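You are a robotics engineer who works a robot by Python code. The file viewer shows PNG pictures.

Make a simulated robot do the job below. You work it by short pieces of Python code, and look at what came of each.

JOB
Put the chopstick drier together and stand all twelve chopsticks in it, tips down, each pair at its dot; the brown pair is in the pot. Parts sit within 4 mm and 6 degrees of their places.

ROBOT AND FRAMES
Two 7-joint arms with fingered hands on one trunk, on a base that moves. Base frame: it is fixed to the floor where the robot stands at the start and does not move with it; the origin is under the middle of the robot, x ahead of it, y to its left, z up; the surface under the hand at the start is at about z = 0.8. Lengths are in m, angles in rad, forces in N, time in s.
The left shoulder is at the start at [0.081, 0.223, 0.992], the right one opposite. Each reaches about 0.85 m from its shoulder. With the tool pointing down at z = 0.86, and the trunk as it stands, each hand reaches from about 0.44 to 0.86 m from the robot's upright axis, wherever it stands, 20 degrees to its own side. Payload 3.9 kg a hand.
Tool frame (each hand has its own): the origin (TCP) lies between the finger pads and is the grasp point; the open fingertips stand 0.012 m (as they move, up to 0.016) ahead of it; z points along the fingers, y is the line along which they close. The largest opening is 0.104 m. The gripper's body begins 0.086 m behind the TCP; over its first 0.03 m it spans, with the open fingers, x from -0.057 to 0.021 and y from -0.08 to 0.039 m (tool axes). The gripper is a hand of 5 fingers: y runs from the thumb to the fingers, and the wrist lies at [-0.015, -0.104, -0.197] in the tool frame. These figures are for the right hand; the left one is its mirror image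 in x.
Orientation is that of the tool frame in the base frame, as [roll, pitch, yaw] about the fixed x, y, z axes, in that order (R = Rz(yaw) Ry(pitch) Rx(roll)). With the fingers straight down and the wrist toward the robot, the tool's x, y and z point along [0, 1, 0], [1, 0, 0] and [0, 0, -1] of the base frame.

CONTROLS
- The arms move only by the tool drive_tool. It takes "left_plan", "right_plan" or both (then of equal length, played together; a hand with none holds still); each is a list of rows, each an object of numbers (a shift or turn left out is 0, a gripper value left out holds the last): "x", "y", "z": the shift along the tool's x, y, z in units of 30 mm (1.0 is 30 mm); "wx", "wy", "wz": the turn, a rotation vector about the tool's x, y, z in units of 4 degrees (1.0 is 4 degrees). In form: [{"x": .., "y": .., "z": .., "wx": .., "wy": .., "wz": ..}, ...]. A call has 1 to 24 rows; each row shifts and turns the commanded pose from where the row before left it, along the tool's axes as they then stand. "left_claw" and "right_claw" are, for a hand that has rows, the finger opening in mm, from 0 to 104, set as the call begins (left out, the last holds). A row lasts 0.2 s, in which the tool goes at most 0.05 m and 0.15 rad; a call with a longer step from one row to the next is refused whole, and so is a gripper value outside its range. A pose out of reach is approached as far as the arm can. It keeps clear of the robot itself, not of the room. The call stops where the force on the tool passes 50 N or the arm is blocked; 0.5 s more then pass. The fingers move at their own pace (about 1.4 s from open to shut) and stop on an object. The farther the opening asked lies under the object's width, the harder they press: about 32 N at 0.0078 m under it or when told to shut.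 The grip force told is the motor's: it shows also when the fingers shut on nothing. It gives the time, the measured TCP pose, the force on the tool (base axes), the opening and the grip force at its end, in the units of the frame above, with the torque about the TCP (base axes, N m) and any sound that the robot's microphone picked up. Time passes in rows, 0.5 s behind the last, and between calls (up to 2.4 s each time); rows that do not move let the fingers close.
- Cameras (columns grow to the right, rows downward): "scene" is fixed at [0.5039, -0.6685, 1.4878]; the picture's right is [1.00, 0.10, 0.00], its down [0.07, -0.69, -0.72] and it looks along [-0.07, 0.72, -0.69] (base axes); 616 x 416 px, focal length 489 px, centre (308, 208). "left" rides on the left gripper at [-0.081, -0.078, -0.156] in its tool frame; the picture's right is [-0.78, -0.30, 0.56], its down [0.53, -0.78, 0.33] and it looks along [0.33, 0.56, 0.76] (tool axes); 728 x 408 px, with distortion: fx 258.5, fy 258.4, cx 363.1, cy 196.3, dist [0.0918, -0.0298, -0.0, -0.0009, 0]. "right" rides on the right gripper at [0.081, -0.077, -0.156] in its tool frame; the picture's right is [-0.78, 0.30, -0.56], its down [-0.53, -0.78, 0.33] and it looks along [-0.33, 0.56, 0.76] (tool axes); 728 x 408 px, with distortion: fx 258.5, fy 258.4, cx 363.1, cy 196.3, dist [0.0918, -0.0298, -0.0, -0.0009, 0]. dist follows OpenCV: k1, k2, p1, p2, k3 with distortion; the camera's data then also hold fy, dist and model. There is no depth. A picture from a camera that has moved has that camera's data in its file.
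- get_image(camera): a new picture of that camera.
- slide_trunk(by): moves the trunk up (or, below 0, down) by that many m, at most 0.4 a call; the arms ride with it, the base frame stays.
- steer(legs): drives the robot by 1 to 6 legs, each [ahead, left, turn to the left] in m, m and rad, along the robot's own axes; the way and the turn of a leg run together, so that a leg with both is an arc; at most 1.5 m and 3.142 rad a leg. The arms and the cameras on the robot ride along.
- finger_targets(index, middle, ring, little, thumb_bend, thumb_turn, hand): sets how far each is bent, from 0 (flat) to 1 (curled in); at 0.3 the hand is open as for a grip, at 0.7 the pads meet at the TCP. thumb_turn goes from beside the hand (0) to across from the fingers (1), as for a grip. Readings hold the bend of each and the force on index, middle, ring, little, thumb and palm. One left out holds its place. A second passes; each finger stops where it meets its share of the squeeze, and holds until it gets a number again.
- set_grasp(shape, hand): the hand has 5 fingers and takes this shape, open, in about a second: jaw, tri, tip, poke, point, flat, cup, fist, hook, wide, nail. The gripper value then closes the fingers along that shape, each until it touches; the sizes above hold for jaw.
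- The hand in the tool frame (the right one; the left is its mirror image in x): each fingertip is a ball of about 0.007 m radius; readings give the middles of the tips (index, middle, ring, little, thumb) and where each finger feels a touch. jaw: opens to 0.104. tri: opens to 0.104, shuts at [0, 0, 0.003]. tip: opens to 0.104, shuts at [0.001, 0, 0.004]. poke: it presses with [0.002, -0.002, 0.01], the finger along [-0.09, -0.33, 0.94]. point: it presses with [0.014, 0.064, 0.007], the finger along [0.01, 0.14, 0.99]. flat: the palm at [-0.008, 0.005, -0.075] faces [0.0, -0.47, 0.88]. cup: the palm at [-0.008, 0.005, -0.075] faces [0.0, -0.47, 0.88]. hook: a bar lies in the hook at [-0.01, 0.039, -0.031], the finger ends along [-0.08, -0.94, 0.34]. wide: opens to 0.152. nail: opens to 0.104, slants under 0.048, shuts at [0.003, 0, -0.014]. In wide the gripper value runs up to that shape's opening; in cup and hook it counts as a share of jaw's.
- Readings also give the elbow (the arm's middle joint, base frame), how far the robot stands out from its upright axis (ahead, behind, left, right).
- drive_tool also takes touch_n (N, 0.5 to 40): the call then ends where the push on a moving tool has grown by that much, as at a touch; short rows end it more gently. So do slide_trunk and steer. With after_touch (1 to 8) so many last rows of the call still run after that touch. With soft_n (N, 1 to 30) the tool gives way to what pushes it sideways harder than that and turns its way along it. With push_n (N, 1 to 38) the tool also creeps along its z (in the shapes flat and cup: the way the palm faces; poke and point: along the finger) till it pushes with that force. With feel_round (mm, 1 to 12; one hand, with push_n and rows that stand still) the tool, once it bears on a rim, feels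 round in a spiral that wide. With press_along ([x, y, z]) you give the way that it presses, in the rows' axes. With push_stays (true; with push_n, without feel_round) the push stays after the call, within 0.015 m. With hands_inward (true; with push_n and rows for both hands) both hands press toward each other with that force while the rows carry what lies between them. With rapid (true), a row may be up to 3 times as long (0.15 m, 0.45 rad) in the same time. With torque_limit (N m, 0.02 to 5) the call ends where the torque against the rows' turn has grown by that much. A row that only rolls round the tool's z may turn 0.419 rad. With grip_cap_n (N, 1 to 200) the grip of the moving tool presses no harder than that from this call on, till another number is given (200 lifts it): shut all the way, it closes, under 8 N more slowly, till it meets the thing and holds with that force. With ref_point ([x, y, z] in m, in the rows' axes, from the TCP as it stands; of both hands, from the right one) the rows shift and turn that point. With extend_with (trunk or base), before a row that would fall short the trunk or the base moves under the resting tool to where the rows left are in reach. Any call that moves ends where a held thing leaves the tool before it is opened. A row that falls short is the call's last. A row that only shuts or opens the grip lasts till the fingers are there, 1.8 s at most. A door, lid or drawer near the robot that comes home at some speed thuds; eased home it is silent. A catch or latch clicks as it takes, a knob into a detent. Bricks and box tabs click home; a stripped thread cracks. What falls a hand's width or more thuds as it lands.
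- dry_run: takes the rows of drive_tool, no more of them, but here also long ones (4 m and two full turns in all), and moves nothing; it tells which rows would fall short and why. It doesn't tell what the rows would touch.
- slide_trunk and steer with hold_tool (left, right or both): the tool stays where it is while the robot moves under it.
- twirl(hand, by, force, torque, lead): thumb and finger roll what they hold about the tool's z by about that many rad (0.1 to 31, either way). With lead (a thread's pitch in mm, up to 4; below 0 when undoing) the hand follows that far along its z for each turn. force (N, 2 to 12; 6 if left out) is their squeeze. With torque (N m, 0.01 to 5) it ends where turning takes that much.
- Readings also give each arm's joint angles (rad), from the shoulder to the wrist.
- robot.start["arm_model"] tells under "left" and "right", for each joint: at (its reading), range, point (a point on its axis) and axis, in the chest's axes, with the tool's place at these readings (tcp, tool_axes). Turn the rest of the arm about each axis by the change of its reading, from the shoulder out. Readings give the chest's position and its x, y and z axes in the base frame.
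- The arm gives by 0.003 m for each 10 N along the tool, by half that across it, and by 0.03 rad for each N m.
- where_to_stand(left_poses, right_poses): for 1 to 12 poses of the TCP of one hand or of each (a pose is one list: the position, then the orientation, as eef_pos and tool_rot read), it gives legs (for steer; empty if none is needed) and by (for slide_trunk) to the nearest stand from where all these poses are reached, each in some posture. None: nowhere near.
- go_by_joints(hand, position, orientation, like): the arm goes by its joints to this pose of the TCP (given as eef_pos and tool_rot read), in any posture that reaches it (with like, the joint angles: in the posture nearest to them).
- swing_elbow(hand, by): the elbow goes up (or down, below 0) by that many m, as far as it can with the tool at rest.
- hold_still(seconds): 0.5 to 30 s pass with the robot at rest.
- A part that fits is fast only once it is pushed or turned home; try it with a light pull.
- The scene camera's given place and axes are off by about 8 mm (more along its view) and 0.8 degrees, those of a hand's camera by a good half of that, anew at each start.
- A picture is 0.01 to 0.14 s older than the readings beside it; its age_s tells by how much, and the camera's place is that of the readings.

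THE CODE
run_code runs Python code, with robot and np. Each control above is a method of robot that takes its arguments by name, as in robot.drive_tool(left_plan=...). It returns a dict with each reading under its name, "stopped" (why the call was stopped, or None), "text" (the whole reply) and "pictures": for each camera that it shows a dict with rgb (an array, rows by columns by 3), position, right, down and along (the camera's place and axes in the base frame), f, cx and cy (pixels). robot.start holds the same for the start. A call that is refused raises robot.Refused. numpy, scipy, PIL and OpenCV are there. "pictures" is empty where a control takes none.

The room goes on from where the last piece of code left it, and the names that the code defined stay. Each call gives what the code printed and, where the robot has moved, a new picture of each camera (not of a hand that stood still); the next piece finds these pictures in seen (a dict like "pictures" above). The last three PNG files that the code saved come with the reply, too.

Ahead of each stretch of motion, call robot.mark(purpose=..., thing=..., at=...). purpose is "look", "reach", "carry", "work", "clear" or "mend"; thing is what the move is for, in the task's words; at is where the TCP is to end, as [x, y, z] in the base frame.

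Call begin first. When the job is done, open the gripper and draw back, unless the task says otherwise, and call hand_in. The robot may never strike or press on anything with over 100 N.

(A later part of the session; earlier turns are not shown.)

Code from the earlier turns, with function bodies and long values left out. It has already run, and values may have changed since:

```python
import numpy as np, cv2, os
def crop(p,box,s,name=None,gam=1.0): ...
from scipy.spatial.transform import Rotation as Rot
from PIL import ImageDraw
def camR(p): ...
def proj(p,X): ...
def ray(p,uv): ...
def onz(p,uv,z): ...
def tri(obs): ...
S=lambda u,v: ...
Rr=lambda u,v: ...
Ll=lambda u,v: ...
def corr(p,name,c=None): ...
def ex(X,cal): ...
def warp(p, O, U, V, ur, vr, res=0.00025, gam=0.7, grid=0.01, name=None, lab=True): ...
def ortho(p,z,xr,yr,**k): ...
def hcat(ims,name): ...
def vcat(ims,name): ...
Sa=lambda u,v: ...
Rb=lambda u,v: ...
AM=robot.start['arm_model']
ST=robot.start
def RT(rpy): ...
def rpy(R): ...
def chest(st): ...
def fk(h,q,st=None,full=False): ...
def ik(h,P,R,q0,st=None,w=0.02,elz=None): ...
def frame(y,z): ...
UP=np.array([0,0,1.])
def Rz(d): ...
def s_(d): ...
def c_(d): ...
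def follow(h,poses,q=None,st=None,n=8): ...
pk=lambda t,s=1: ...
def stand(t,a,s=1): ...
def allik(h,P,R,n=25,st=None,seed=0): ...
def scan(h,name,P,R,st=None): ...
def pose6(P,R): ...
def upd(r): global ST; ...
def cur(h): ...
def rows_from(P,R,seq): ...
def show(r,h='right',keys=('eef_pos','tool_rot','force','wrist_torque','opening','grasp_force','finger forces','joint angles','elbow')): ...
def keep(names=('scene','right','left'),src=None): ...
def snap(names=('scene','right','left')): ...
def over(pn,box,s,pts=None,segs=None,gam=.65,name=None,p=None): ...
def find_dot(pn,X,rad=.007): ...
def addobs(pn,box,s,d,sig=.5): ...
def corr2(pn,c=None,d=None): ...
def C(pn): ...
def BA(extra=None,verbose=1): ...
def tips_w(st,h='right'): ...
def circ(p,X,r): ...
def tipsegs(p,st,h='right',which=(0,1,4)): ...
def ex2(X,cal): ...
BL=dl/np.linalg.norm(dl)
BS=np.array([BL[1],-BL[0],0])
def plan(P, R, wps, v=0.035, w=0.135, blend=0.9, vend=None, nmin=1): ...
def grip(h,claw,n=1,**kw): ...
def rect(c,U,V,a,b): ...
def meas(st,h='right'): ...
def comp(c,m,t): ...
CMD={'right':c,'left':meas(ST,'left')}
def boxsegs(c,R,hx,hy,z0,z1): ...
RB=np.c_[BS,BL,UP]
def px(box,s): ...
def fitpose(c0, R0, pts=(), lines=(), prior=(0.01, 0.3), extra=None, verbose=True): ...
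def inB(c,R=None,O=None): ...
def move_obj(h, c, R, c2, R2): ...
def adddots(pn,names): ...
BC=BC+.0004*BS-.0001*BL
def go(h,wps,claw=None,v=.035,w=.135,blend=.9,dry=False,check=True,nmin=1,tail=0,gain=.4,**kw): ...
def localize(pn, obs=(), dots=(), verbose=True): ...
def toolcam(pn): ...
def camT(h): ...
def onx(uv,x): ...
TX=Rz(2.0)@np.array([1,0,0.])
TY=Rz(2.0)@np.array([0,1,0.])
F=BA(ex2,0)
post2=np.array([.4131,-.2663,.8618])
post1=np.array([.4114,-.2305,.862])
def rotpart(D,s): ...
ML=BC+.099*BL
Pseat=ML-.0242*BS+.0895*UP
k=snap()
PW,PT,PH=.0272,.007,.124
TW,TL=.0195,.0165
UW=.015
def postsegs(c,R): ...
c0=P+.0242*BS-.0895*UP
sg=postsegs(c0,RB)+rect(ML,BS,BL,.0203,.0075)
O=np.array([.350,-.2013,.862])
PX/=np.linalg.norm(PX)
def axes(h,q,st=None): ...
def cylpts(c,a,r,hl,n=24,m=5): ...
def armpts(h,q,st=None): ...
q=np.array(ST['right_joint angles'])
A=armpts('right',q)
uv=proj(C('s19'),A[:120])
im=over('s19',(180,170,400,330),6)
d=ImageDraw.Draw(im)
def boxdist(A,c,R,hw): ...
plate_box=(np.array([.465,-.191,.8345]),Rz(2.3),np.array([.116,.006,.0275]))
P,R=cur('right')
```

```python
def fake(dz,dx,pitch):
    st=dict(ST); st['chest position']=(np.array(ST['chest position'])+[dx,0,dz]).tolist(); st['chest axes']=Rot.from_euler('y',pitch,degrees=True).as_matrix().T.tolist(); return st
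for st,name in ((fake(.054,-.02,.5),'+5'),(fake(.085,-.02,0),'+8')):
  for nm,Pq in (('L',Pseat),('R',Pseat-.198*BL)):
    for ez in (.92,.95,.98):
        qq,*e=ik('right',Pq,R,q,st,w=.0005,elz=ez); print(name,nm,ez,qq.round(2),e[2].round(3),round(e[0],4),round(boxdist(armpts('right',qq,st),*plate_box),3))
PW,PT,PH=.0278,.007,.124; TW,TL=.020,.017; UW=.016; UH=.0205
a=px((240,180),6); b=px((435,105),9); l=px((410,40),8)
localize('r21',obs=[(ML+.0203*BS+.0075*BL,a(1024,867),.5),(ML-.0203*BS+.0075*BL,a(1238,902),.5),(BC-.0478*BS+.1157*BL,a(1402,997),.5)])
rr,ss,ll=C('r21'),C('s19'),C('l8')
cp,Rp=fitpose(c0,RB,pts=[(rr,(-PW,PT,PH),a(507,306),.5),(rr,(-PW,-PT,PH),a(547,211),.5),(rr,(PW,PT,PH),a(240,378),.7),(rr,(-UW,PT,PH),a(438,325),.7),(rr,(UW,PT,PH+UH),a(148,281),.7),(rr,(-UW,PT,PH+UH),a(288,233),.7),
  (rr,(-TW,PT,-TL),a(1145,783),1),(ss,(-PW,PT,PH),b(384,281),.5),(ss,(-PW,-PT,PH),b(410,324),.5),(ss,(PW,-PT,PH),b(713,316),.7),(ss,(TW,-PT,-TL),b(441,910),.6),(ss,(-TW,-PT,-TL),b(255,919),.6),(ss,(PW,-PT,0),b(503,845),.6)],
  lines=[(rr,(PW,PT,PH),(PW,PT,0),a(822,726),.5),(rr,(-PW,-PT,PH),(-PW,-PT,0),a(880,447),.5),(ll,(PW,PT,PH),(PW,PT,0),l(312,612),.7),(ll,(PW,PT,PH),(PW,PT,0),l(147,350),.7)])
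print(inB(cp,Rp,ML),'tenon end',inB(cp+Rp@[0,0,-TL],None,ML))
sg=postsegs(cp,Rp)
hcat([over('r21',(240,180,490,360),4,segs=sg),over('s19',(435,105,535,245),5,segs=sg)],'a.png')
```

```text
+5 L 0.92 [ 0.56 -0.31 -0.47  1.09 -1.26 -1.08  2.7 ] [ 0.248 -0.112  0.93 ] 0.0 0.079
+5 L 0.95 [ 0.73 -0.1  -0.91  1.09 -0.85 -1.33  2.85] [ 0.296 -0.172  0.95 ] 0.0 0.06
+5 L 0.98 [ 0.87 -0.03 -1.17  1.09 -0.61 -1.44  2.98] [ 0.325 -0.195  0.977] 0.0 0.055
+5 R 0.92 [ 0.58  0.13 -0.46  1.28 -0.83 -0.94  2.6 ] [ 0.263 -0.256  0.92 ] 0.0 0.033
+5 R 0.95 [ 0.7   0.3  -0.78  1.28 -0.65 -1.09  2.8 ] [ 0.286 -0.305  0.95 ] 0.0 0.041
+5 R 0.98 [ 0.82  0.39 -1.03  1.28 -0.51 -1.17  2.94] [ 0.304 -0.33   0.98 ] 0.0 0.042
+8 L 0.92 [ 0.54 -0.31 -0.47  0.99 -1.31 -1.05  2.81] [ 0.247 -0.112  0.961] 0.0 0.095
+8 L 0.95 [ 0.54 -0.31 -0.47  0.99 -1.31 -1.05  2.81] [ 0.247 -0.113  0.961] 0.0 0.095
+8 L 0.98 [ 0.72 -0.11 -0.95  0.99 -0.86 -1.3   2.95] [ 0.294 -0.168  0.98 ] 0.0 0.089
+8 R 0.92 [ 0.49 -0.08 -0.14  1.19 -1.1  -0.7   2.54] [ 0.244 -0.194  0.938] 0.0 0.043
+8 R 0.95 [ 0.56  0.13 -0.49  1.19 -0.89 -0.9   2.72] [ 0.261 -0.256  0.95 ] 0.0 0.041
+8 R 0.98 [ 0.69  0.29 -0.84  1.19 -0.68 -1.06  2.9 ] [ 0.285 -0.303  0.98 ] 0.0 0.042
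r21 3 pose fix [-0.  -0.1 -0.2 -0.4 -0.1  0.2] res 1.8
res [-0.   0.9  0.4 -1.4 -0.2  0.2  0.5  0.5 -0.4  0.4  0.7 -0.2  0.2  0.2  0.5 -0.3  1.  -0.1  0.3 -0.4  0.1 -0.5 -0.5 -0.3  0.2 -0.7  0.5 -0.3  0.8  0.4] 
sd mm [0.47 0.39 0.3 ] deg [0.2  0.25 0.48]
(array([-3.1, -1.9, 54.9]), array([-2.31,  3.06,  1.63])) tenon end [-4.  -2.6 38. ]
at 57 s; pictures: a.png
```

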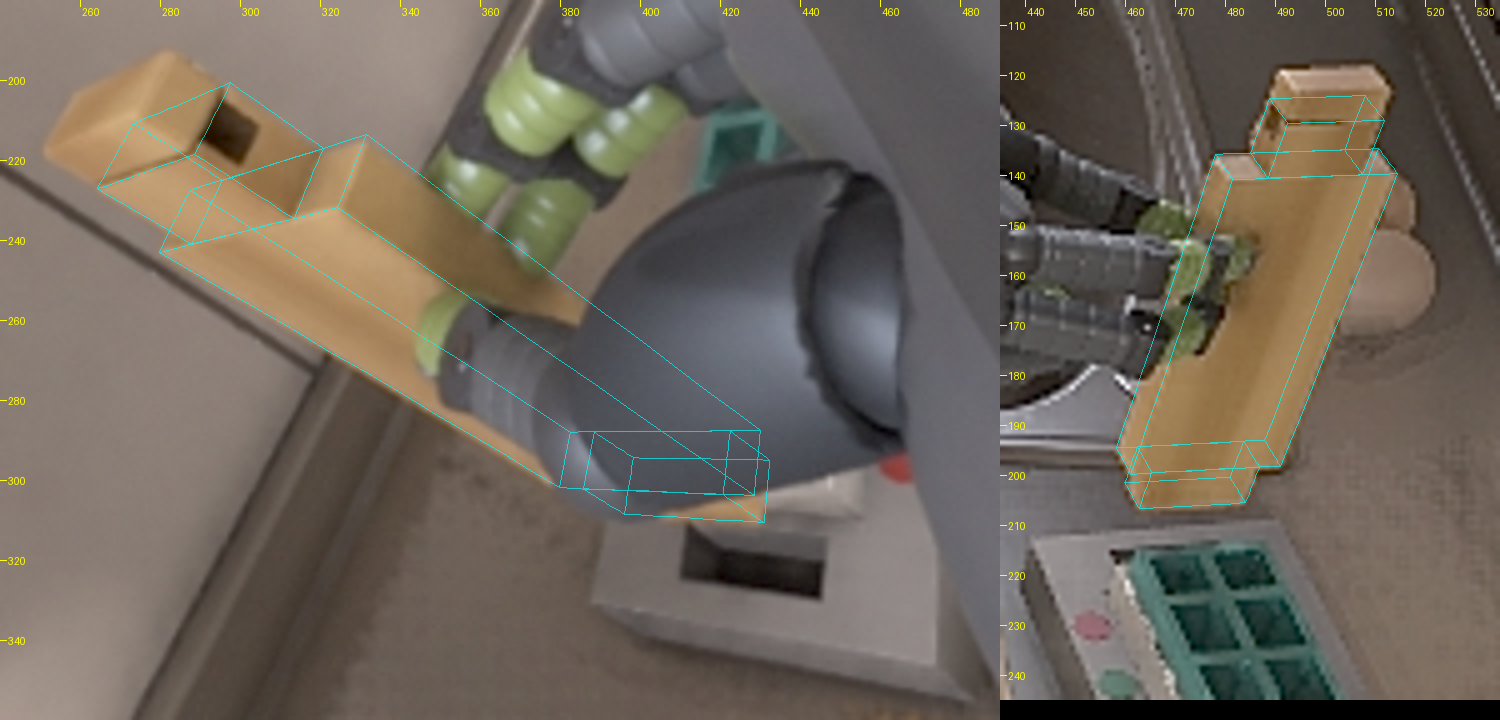

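```python
Pm,Rm=cur('right'); inhand=(Rm.T@(cp-Pm),Rm.T@Rp)
r=upd(robot.slide_trunk(by=0.05,hold_tool='right')); show(r); print(r['chest position'],r['chest axes'],r['left_eef_pos'])
P2,R2=cur('right'); print((P2-Pm)*1000, np.degrees(Rot.from_matrix(R2@Rm.T).as_rotvec()))
CMD['right']=(P2,R2); CMD['left']=cur('left')
def hand_for(ih,c,R): 
    Rh=R@ih[1].T; return c-Rh@ih[0],Rh
Ph,Rh=hand_for(inhand,ML+(TL+.005)*UP,RB)
r=go('right',[(Ph+.022*UP,Rh,.008),(Ph,Rh,.008)],w=.04,blend=.5,touch_n=3)
print('elbow clearance',boxdist(armpts('right',ST['right_joint angles']),*plate_box))
k=snap()
P,R=cur('right'); c0,R0=P+R@inhand[0],R@inhand[1]; print(inB(c0,R0,ML))
sg=postsegs(c0,R0)+rect(ML,BS,BL,.0203,.0075)
over(k[1],(240,180,490,360),6,segs=sg,name='a.png')
over(k[0],(435,120,535,245),9,segs=sg,name='b.png')
over(k[2],(410,60,560,185),8,segs=sg,name='c.png');
```

```text
t 59.0 stopped: None
   eef_pos [0.715, -0.0149, 0.9738]
   tool_rot [3.113, -1.313, 0.227]
   force [-0.4, 0.1, -1.6]
   wrist_torque [0.0, 0.02, 0.0]
   opening 0.0088
   grasp_force 17.5
   finger forces [8.6, 9.1, 0.1, 0.0, 17.9, 0.1]
   joint angles [0.946, 0.016, -1.154, 1.278, -0.546, -1.562, 2.854]
   elbow [0.3454, -0.2072, 0.9831]
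[0.0415, 0.0013, 1.1821] [[0.9994, -0.0001, -0.0358], [0.0, 1.0, -0.0009], [0.0358, 0.0009, 0.9994]] [0.5097, 0.1229, 1.2106]
[-1.   3.3 -0.3] [ 0.     -0.      0.1146]
t 60.9 rows 6 stopped:  | at [ 0.713  -0.0204  0.9405] err mm [-1.5 -0.9  0.6] deg [ 0.01  0.01 -0.09] F [0.3, 0.3, -0.4] open 0.0083 ff [8.6, 7.9, 0.0, 0.1, 16.6, 0.1] q [ 0.89 -0.   -1.16  1.2  -0.62 -1.52  2.99] elbow [0.3338, -0.204, 0.971]
elbow clearance 0.048015477158887834
kept ['s20', 'r22', 'l9']
(array([-1.7, -0.6, 22.6]), array([ 0.01,  0.01, -0.09]))
at 61 s; pictures: scene, right, left, a.png, b.png, c.png
```

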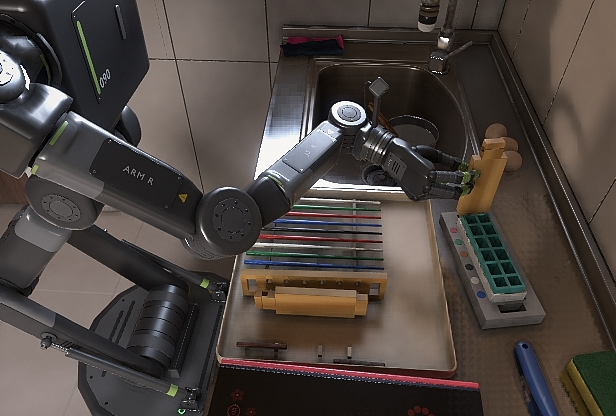

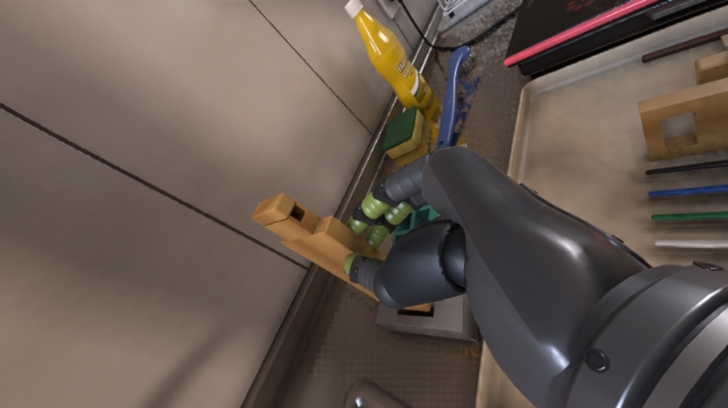

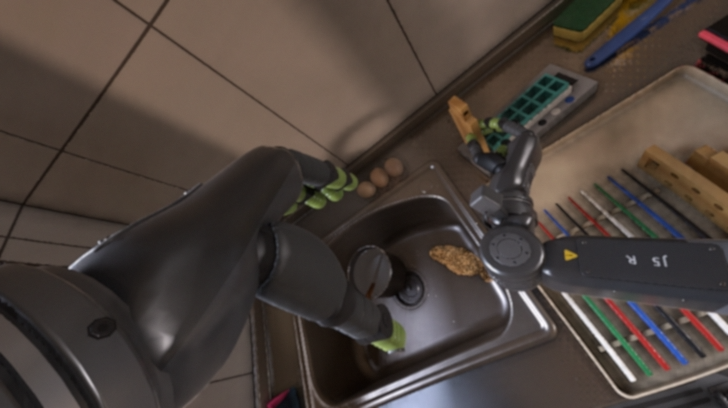

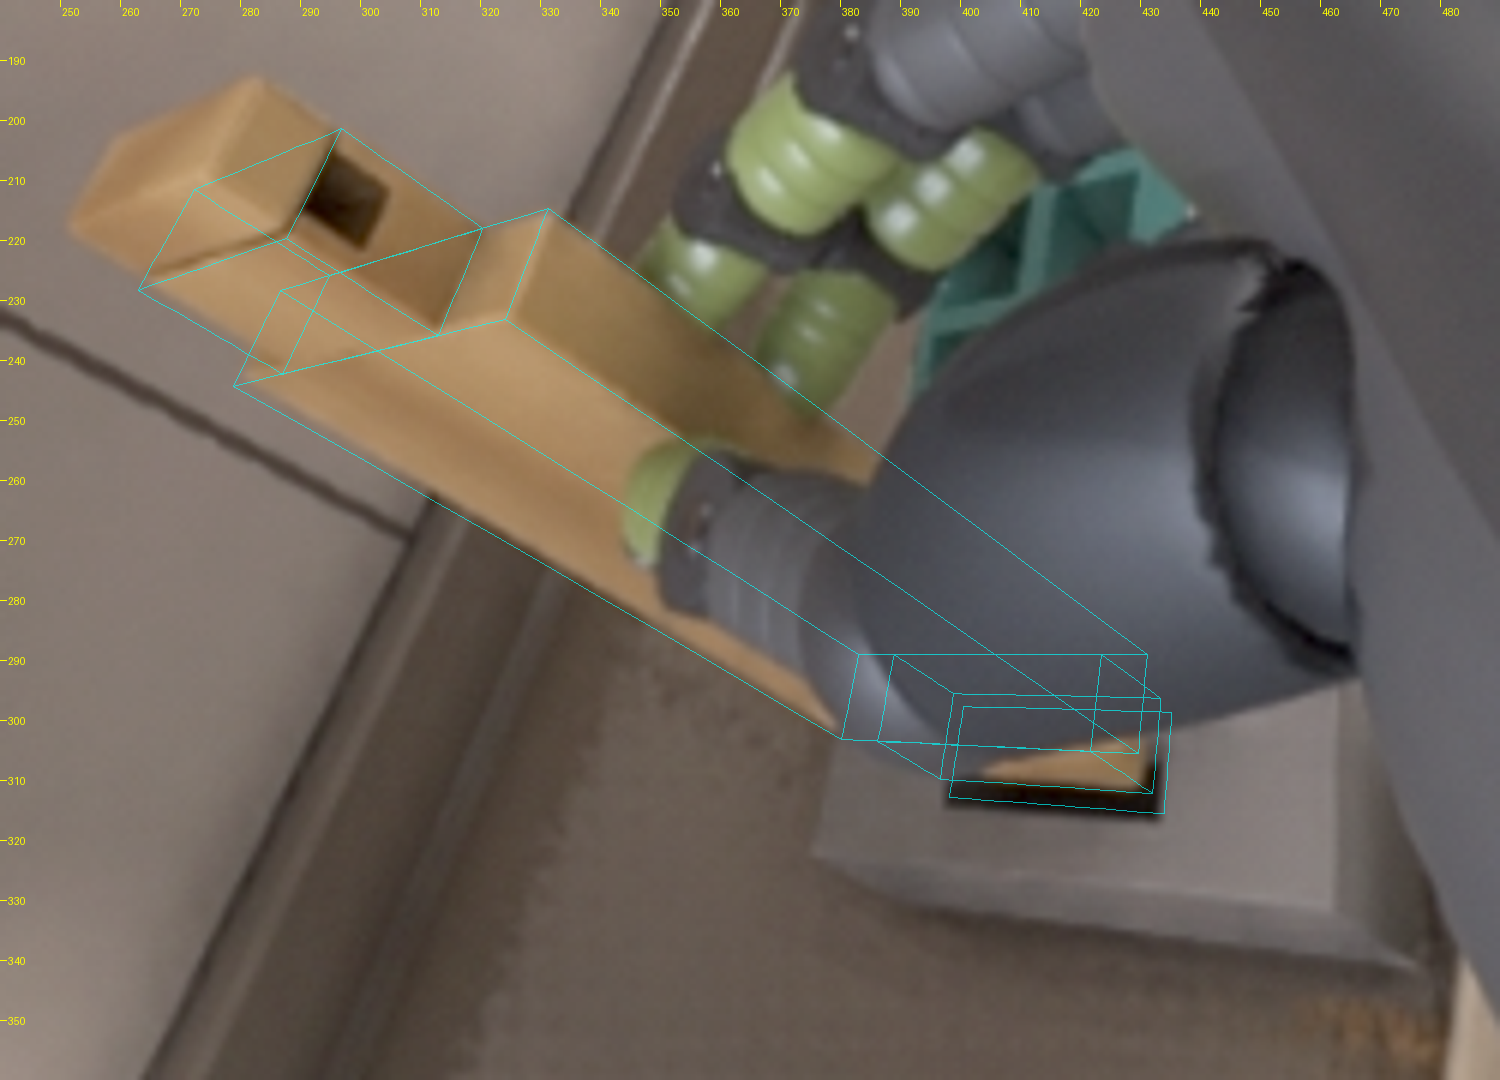

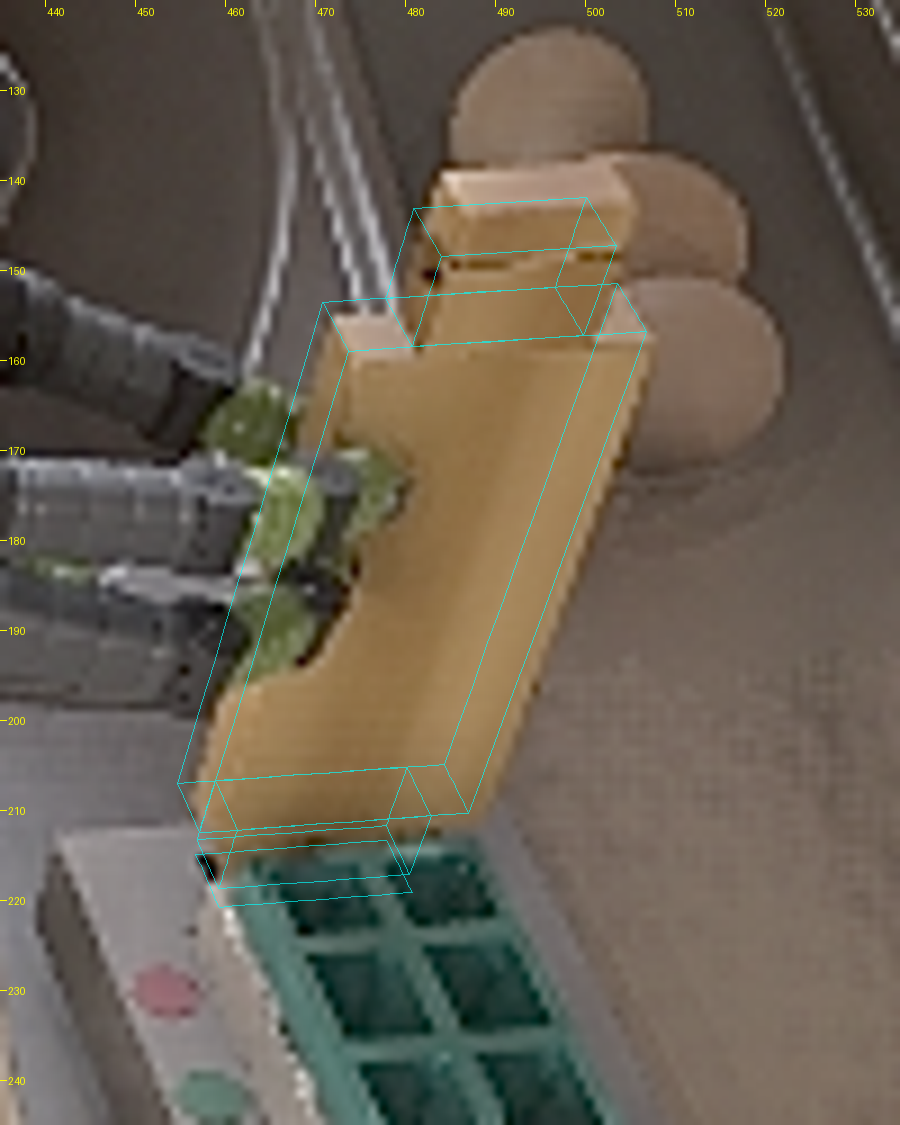

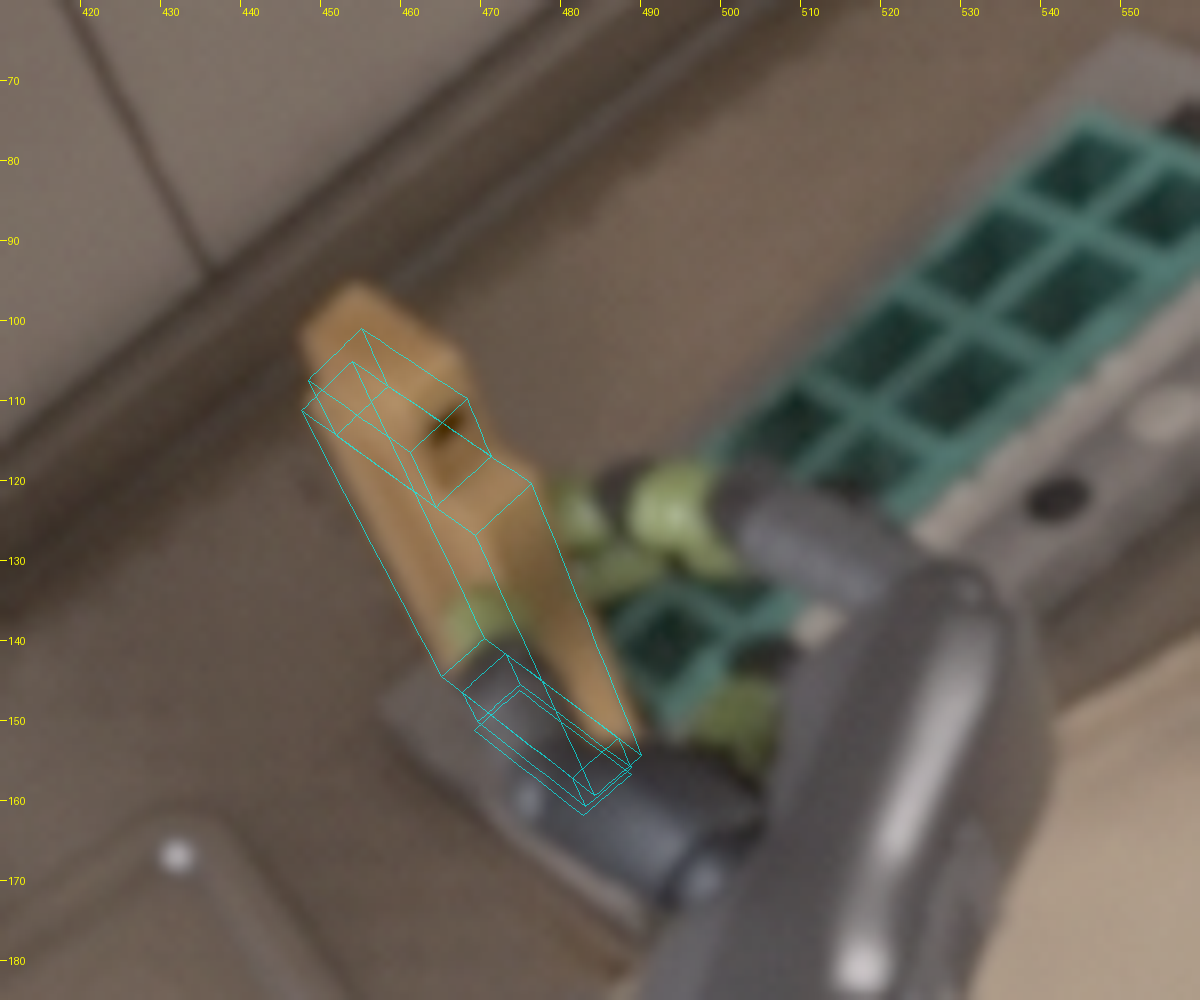

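```python
a=px((240,180),6); b=px((435,120),9); l=px((410,60),8)
localize('r22',obs=[(ML+.0203*BS+.0075*BL,a(944,807),.4),(ML-.0203*BS+.0075*BL,a(1162,823),.4),(BC-.0478*BS+.1157*BL,a(1333,913),.5),(BC+.0478*BS+.1157*BL,a(813,853),.5)])
rr,ss,ll=C('r22'),C('s20'),C('l9')
cp,Rp=fitpose(c0,RB,pts=[(rr,(-PW,PT,PH),a(509,313),.7),(rr,(-PW,-PT,PH),a(549,212),.7),(rr,(PW,PT,PH),a(240,380),.7),(rr,(-UW,PT,PH),a(439,328),.7),(rr,(UW,PT,PH+UH),a(148,281),.7),(rr,(-UW,PT,PH+UH),a(288,234),.7),
  (rr,(-TW,PT,-TL),a(1147,788),.6),(ss,(-PW,PT,PH),b(332,315),.5),(ss,(-PW,-PT,PH),b(355,362),.5),(ss,(PW,-PT,PH),b(653,342),.7),(ss,(PW,-PT,0),b(480,826),.8)],
  lines=[(rr,(PW,PT,PH),(PW,PT,0),a(830,728),.5),(rr,(-PW,-PT,PH),(-PW,-PT,0),a(878,450),.5),(rr,(TW,PT,-TL),(-TW,PT,-TL),a(990,779),.5),(ss,(-PW,PT,PH),(-PW,PT,0),b(196,785),.7)])
print(inB(cp,Rp,ML),'tenon end',inB(cp+Rp@[0,0,-TL],None,ML))
print(inB(*[CMD['right'][0]+CMD['right'][1]@inhand[0],CMD['right'][1]@inhand[1]],ML))
```

```text
r22 4 pose fix [-0.4  0.1  0.  -0.3 -1.5  0. ] res 0.9
res [-0.4  0.4  0.2 -1.1 -0.3 -0.3  0.3  0.5 -0.5  0.3  0.6 -0.  -0.1  0.1 -0.1 -0.   0.2  0.2  0.4  0.4 -0.3 -0.1  0.  -0.1  0.3 -0.8] 
sd mm [0.49 0.28 0.29] deg [0.15 0.24 0.46]
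(array([-0.7, -3.1, 21.8]), array([ 0.18, -0.08, -0.53])) tenon end [-0.7 -3.   4.8]
(array([-0.7, -0.2, 22.3]), array([ 0.01,  0.  , -0.04]))
at 61 s; pictures: none, as the robot has not moved
```

```python
Pn,Rn=move_obj('right',cp,Rp,ML+(TL+.003)*UP,RB)
r=go('right',[(Pn,Rn,.002),(Pn-.022*UP,Rn,.003)],w=.02,blend=.3,touch_n=3)
print(r['right_touch'])
k=snap(('scene','right'))
sg=rect(ML,BS,BL,.0203,.0075)
hcat([over(k[1],(340,260,490,360),7,segs=sg),over(k[0],(435,120,535,245),5.6,segs=postsegs(ML,RB))],'a.png')
```

```text
t 63.6 rows 10 stopped: stopped in row 10 (right hand): the force on the tool changed by as much as was asked; the commanded pose now  | at [ 0.7137 -0.0177  0.9192] err mm [-0.4 -1.   2.9] deg [ 0.17  0.13 -0.01] F [-0.1, -0.9, 1.0] open 0.0082 ff [8.7, 8.0, 0.0, 0.0, 16.5, 0.0] q [ 0.84 -0.03 -1.12  1.14 -0.69 -1.46  3.01] elbow [0.3227, -0.1963, 0.9597]
[[0.0083, 0.0057, 0.0044], [-0.0096, 0.0073, 0.0031], None, None, [0.0005, -0.0081, 0.0031]]
kept ['s21', 'r23']
at 64 s; pictures: scene, right, a.png
```

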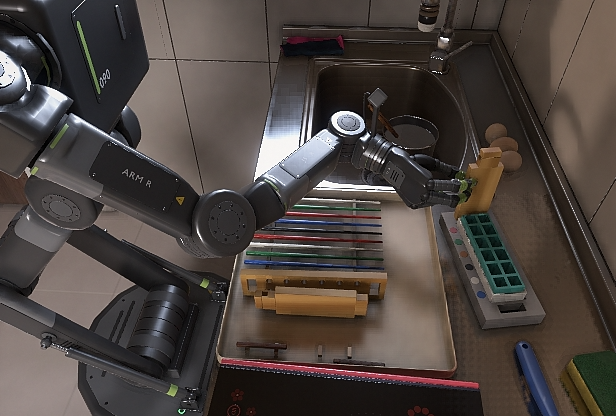

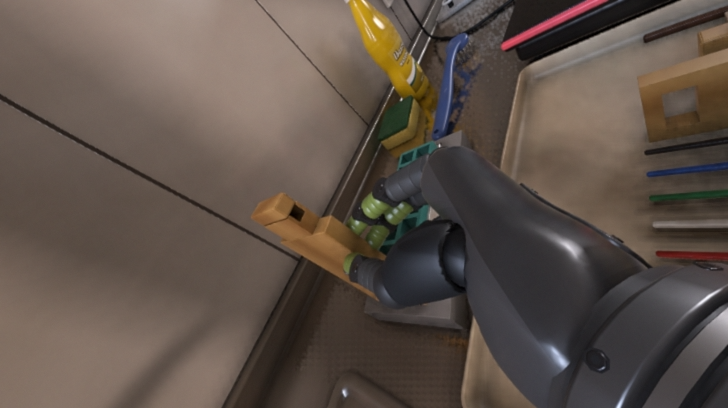

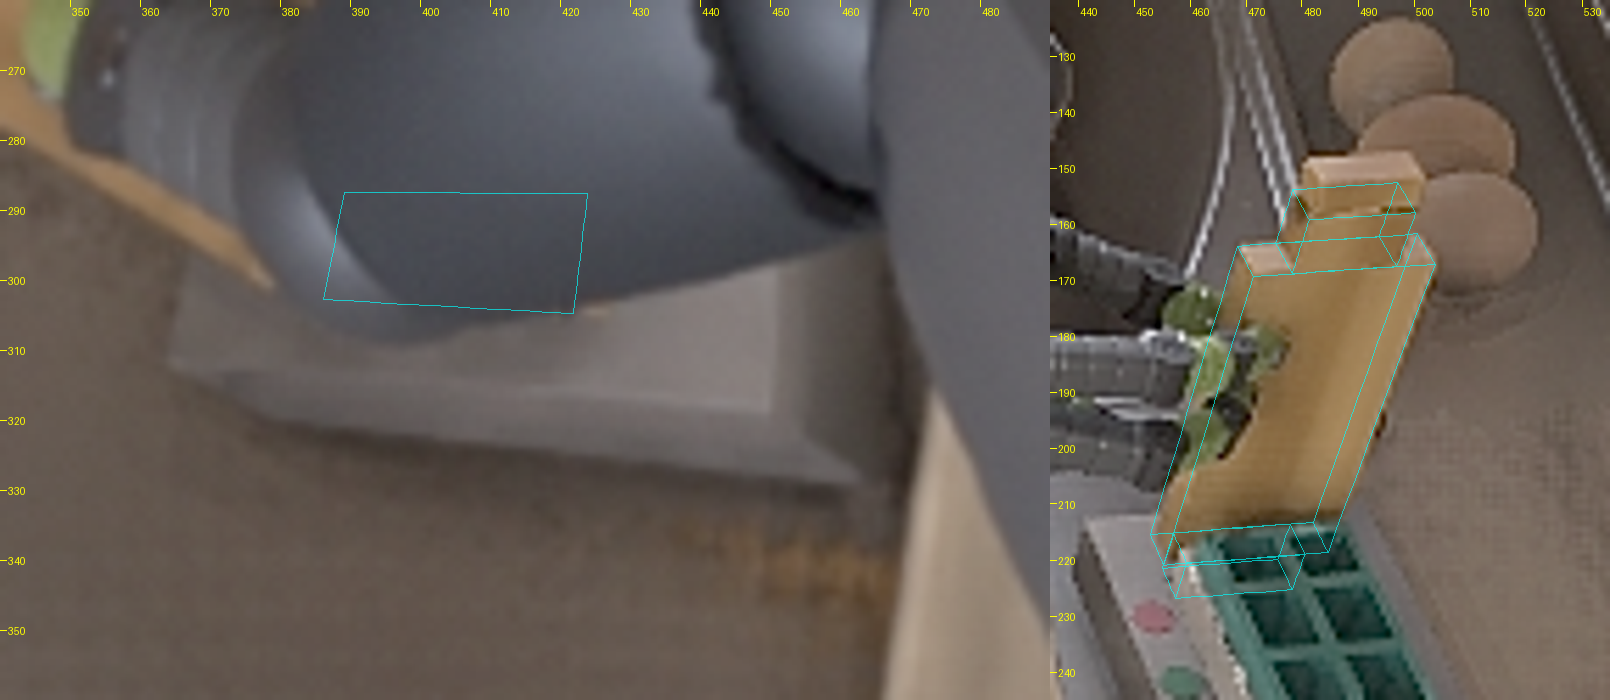

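```python
robot.mark(purpose='work',thing='post',at=(CMD['right'][0]-.002*UP).tolist())
P,R=CMD['right']
r=go('right',[(P-.004*UP,R,.001)],blend=.2,touch_n=7)
print(r['text'].split('right_eef')[1][:900])
k=snap(('scene','right'))
hcat([over(k[1],(240,180,490,360),4),over(k[0],(435,120,535,245),5.6,segs=postsegs(ML,RB))],'a.png')
```

```text
t 65.1 rows 5 stopped:  | at [ 0.7132 -0.0168  0.9181] err mm [-0.9 -0.1  2.9] deg [ 0.2  -0.21 -0.07] F [0.3, -0.9, 7.0] open 0.0082 ff [8.8, 8.6, 0.1, 0.0, 16.6, 0.0] q [ 0.84 -0.04 -1.12  1.13 -0.69 -1.45  3.02] elbow [0.3197, -0.1946, 0.9637]
_pos: [0.7132, -0.0168, 0.9181]
right_tool_rot: [-2.976, -1.366, 0.015]
right_force: [0.3, -0.9, 7.0]
right_wrist_torque: [-0.06, -0.02, 0.01]
right_opening: 0.0082
right_grasp_force: 17.6
right_shape: tri
right_bend: [0.67, 0.67, 1.0, 1.0, 0.66, 1.0]
right_finger forces: [8.8, 8.6, 0.1, 0.0, 16.6, 0.0]
right_fingertips: [[0.0089, 0.0103, 0.0036], [-0.0103, 0.0112, 0.0034], [-0.0249, -0.0052, -0.0667], [-0.0369, -0.0041, -0.0704], [0.0002, -0.0119, 0.0029]]
right_touch: [[0.0092, 0.0065, 0.0039], [-0.0099, 0.0065, 0.0032], -, -, [0.0003, -0.0082, 0.0025]]
right_joint angles: [0.84, -0.035, -1.121, 1.127, -0.693, -1.452, 3.018]
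right_elbow: [0.3197, -0.1946, 0.9637]
right joints allow a turn about the tool's z of: [0.524, -3.84]
trunk travel left (down, up): [-0.297, 0.095]
robot x, y, heading: [0.0577, -0.0031, 0.004]
stands out: [0.673, 0.369, 0.453, 0.283]
chest position: [0.0402, 0.00
kept ['s22', 'r24']
at 65 s; pictures: scene, a.png
```

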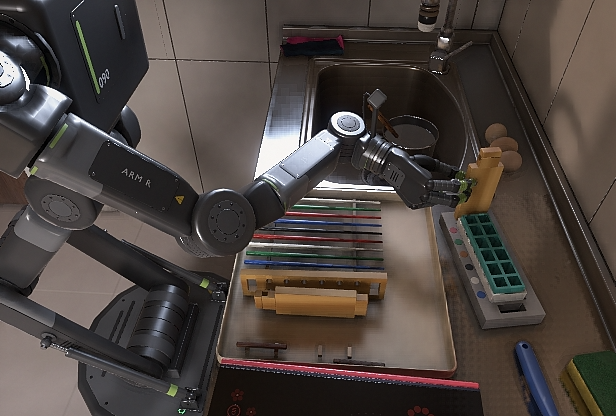

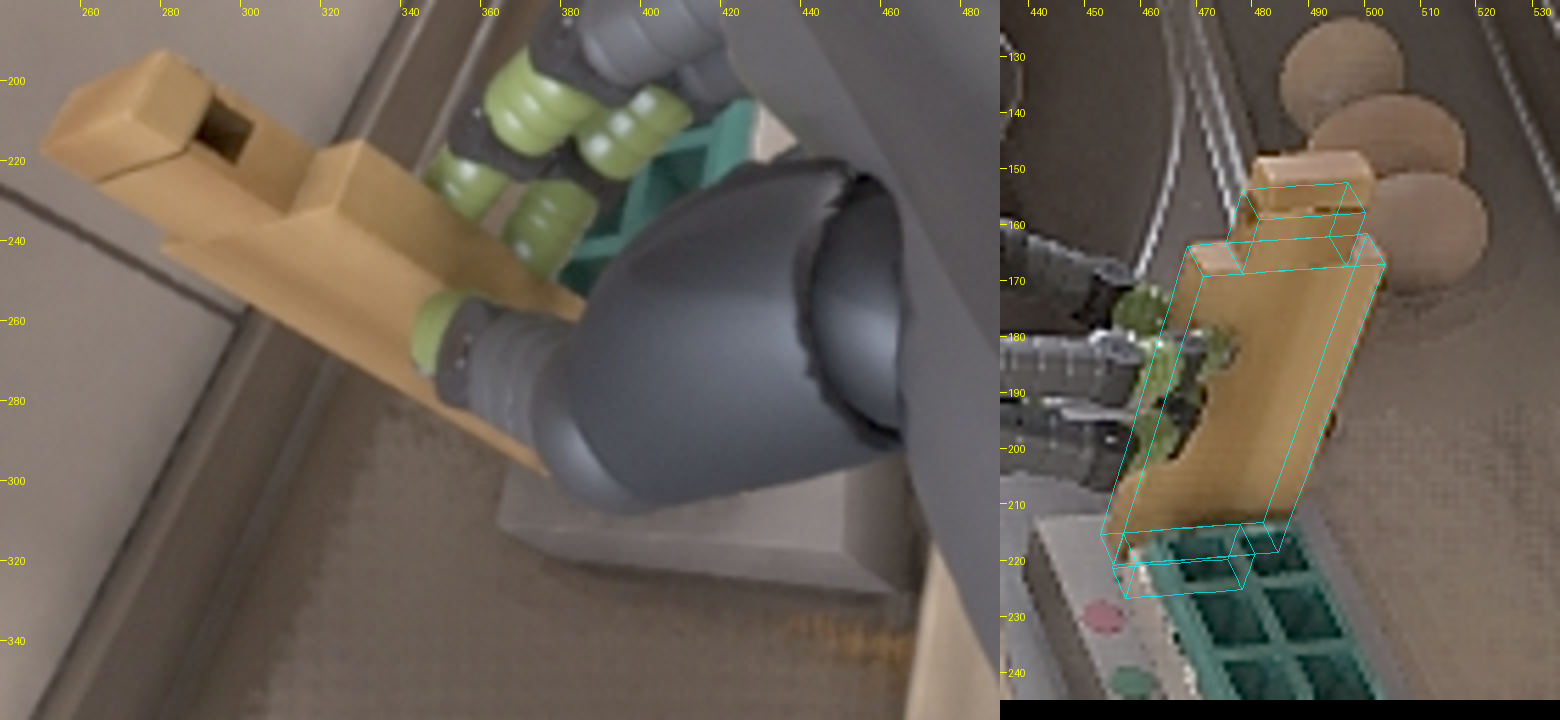

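```python
P,R=CMD['right']
robot.mark(purpose='clear',thing='post',at=(P-.04*BS+.01*UP).tolist())
r=go('right',[(P+.0028*UP,R,.002)],claw=27,blend=.2,tail=1,check=False)
P,R=CMD['right']
post1=np.array([.4114,-.2305,.862]); G1=post1+.034*TX
Rpk=pk(15); Db=Rpk@R.T; print(np.degrees(Rot.from_matrix(Db).as_rotvec()))
wps=[(P-.035*BS+.008*UP,R,.018),(np.array([.60,-.12,1.0]),rotpart(Db,.35)@R),(G1+.09*UP+.04*TX,rotpart(Db,.85)@R),(G1+.028*UP,Rpk,.02)]
follow('right',[(str(i),a[0],a[1]) for i,a in enumerate(wps)]);
go('right',wps,dry=True,w=.145)
```

```text
t 66.1 rows 3 stopped:  | at [ 0.7132 -0.0178  0.9185] err mm [-0.9 -1.1  0.5] deg [ 0.24  0.13 -0.13] F [-0.3, -0.9, 0.0] open 0.023 ff [0.0, 0.1, 0.1, 0.0, 0.0, 0.1] q [ 0.84 -0.03 -1.12  1.14 -0.69 -1.46  3.01] elbow [0.3215, -0.1958, 0.9581]
[-126.7786  -15.4857  120.7241]
0              [ 0.75  0.03 -1.09  1.33 -0.74 -1.53  2.93] err 0.000 0.000 worst 0.000 elbow [ 0.3  -0.21  0.94] wrist [0.47 0.04 0.96] turn 0
1              [ 0.91  0.92 -1.32  2.08 -0.58 -0.9   2.41] err 0.000 0.000 worst 0.000 elbow [ 0.25 -0.47  1.05] wrist [ 0.39 -0.2   1.01] turn 61
2              [ 1.21  1.35 -1.37  1.98 -1.02  0.63  2.06] err 0.000 0.000 worst 0.000 elbow [ 0.16 -0.54  1.15] wrist [ 0.42 -0.38  1.11] turn 87
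3              [ 1.23  1.28 -1.46  2.04 -1.35  0.82  2.01] err 0.000 0.000 worst 0.000 elbow [ 0.19 -0.53  1.14] wrist [ 0.41 -0.33  1.08] turn 26
DRY 26 rows: every row is in reach
at 66 s; pictures: scene, right
```

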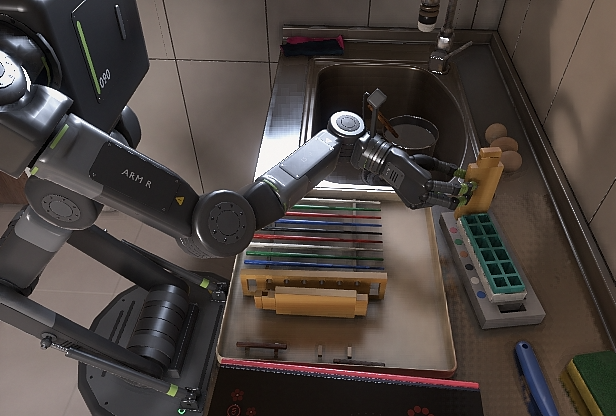

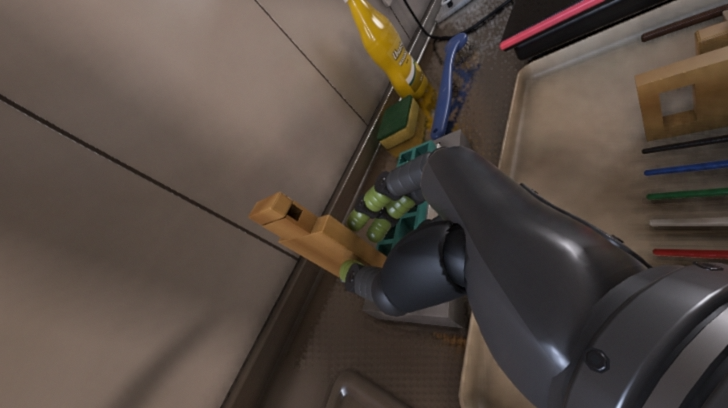

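```python
plate_box=(np.array([.465,-.1945,.8345]),Rz(3.6),np.array([.116,.006,.0275]))
tray_box=(np.array([.503,-.14,.8165]),Rz(2),np.array([.175,.188,.0125]))
stove_box=(np.array([.52,-.5,.83]),Rz(0),np.array([.2,.165,.035]))
OBST={'plate':plate_box,'tray':tray_box,'stove':stove_box}
def sim(h,wps,q=None,start=None,every=3,**kw):
    P,R=start or CMD[h]; seq=plan(P,R,wps,**kw); q=np.array(ST[h+'_joint angles']) if q is None else q; mx=0; cl={k:1 for k in OBST}
    for i,(Pi,Ri) in enumerate(seq):
        q2,ep,er,el,wr=ik(h,Pi,Ri,q,w=.01); mx=max(mx,np.abs(q2-q).max()); q=q2; A=armpts(h,q)
        for k,b in OBST.items(): cl[k]=min(cl[k],boxdist(A,*b))
        if i%every==0 or i==len(seq)-1: print(i,q.round(2),'el',el.round(2),'wr',wr.round(2),'err %.3f'%(ep+.1*er))
    print('rows',len(seq),'max step %.2f'%mx,{k:round(v,3) for k,v in cl.items()}); return q
P,R=CMD['right']
Rmid=frame(Rz(10)@TX,-UP+.45*TX)
wps=[(P-.03*BS+.022*UP,R,.018),(np.array([.60,-.10,1.01]),Rmid),(G1+.085*UP+.03*TX,Rz(-15)@pk(13)),(G1+.028*UP,Rpk,.02)]
sim('right',wps,w=.145);
```

```text
0 [ 0.81 -0.03 -1.09  1.17 -0.72 -1.46  2.98] el [ 0.32 -0.19  0.96] wr [0.5  0.05 0.95] err 0.000
3 [ 0.79  0.11 -1.12  1.46 -0.67 -1.53  2.76] el [ 0.31 -0.24  0.95] wr [0.46 0.02 0.98] err 0.000
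6 [ 0.86  0.33 -1.2   1.73 -0.49 -1.47  2.37] el [ 0.32 -0.31  0.97] wr [ 0.44 -0.03  1.01] err 0.000
9 [ 0.98  0.52 -1.26  1.92 -0.24 -1.38  1.99] el [ 0.32 -0.37  1.02] wr [ 0.43 -0.08  1.05] err 0.000
12 [ 1.16  0.66 -1.32  2.03  0.08 -1.29  1.59] el [ 0.33 -0.41  1.07] wr [ 0.43 -0.12  1.1 ] err 0.000
15 [ 1.35  0.76 -1.38  2.07  0.42 -1.21  1.17] el [ 0.32 -0.43  1.12] wr [ 0.43 -0.15  1.15] err 0.000
18 [ 1.42  1.02 -1.47  2.14  0.79 -0.85  0.64] el [ 0.27 -0.49  1.15] wr [ 0.42 -0.23  1.15] err 0.000
21 [ 1.47  1.2  -1.54  2.1   1.39 -0.73 -0.21] el [ 0.22 -0.52  1.16] wr [ 0.42 -0.29  1.14] err 0.000
24 [ 1.41  1.27 -1.54  2.06  1.73 -0.82 -0.84] el [ 0.19 -0.53  1.16] wr [ 0.42 -0.33  1.12] err 0.000
27 [ 1.32  1.28 -1.57  2.04  1.82 -0.79 -1.14] el [ 0.19 -0.53  1.15] wr [ 0.41 -0.33  1.08] err 0.000
rows 28 max step 0.30 {'plate': np.float64(0.044), 'tray': np.float64(0.059), 'stove': np.float64(0.045)}
at 66 s; pictures: none, as the robot has not moved
```

```python
robot.mark(purpose='reach',thing='post',at=(G1-.004*UP).tolist())
print(len(plan(*CMD['right'],wps,w=.18)))
r=go('right',wps,w=.18,claw=19,rapid=True)
print(ST['right_fingertips'])
k=snap(('scene','right'))
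hcat([ortho(C(k[1]),.862,(.33,.60),(-.27,-.16),res=.0004),ortho(C('s22'),.862,(.33,.60),(-.27,-.16),res=.0004)],'a.png')
over(k[1],(220,90,440,330),5,name='b.png');
```

```text
24
t 72.1 rows 24 stopped:  | at [ 0.4447 -0.2299  0.891 ] err mm [-0.7 -0.6  1. ] deg [ 0.2  -0.06  0.26] F [0.2, 1.3, -0.2] open 0.0196 ff [0.1, 0.0, 0.0, 0.1, 0.0, 0.0] q [ 1.39  1.28 -1.64  2.05  1.82 -0.77 -1.13] elbow [0.1897, -0.531, 1.1535]
[[0.0085, 0.0168, 0.0044], [-0.01, 0.0161, 0.0054], [-0.0247, -0.0066, -0.0543], [-0.0365, -0.008, -0.0608], [-0.001, -0.017, 0.0029]]
kept ['s23', 'r25']
at 72 s; pictures: scene, right, a.png, b.png
```

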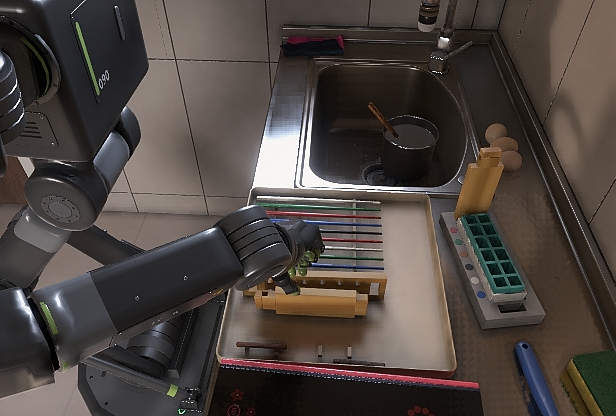

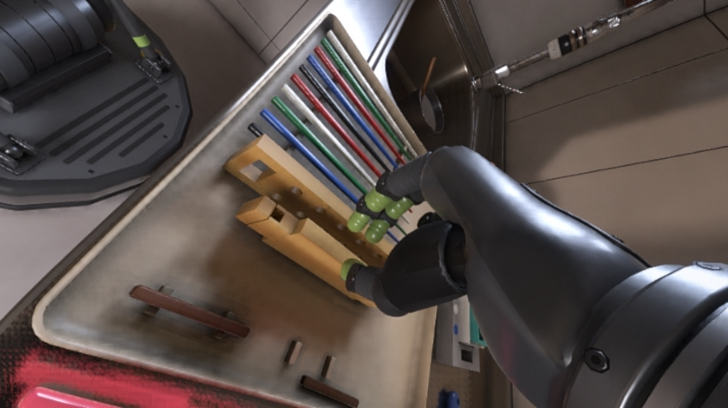

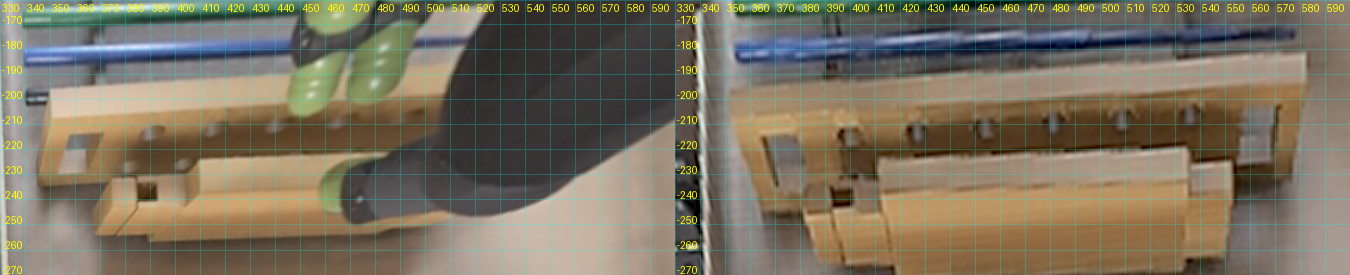

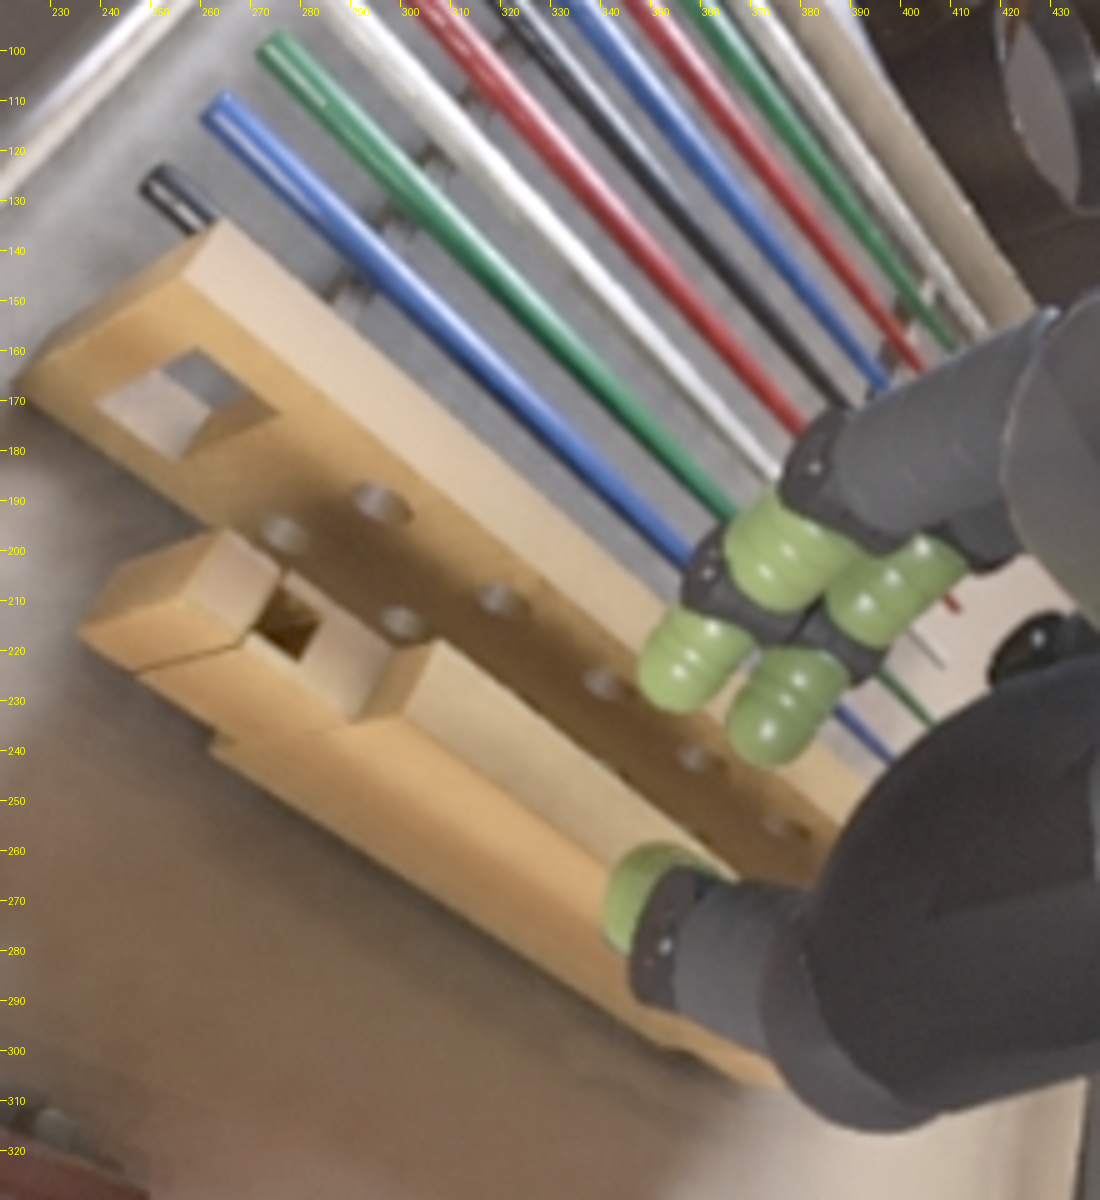

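```python
r=go('right',[(G1+.008*UP-.0008*TY,Rpk,.008),(G1+.001*UP-.002*TY,Rpk,.004),(G1-.003*UP-.0052*TY,Rpk,.003)],blend=.4,touch_n=3)
T=tips_w(ST); print([ (np.c_[TX,TY,UP].T@(T[i]-G1)*1000).round(1) for i in (0,1,4)],r.get('right_touch'))
if min((G1-T[i])[2] for i in (0,1,4))>.0035:
    r=grip('right',0,grip_cap_n=18)
    T=tips_w(ST); print([ (np.c_[TX,TY,UP].T@(T[i]-G1)*1000).round(1) for i in (0,1,4)])
k=snap(('right',)); over(k[0],(220,90,440,330),4,name='a.png');
```

```text
t 74.0 rows 7 stopped:  | at [ 0.4443 -0.235   0.8586] err mm [-1.3 -0.5 -0.4] deg [ 0.31  0.11 -0.34] F [0.4, 0.0, -0.2] open 0.0196 ff [0.0, 0.6, 0.0, 0.0, 0.0, 0.1] q [ 1.33  1.26 -1.69  2.    1.82 -0.7  -1.19] elbow [0.1952, -0.5282, 1.1509]
[array([-8.3, 11.2, -9.7]), array([ 9.9, 10.4, -6. ]), array([  0.3, -22.6,  -6. ])] [None, [-0.0064, 0.0345, 0.0017], None, None, None]
t 75.0 stopped: None open 0.0114 grip 18.3 ff [4.2, 3.6, 0.0, 0.0, 7.9, 0.0] F [-1.0, 0.2, -0.5] 
  tips [[0.0093, 0.0115, 0.005], [-0.009, 0.0121, 0.0035], [0.0002, -0.0139, 0.0023]] {'right_touch': [[0.009, 0.0059, 0.0038], [-0.0093, 0.0059, 0.004], None, None, [0.0008, -0.0082, 0.0018]]}
[array([ -9. ,   5.9, -11. ]), array([ 8.3,  6.4, -4.8]), array([ -1.1, -19.5,  -6.1])]
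kept ['r26']
at 75 s; pictures: scene, right, a.png
```

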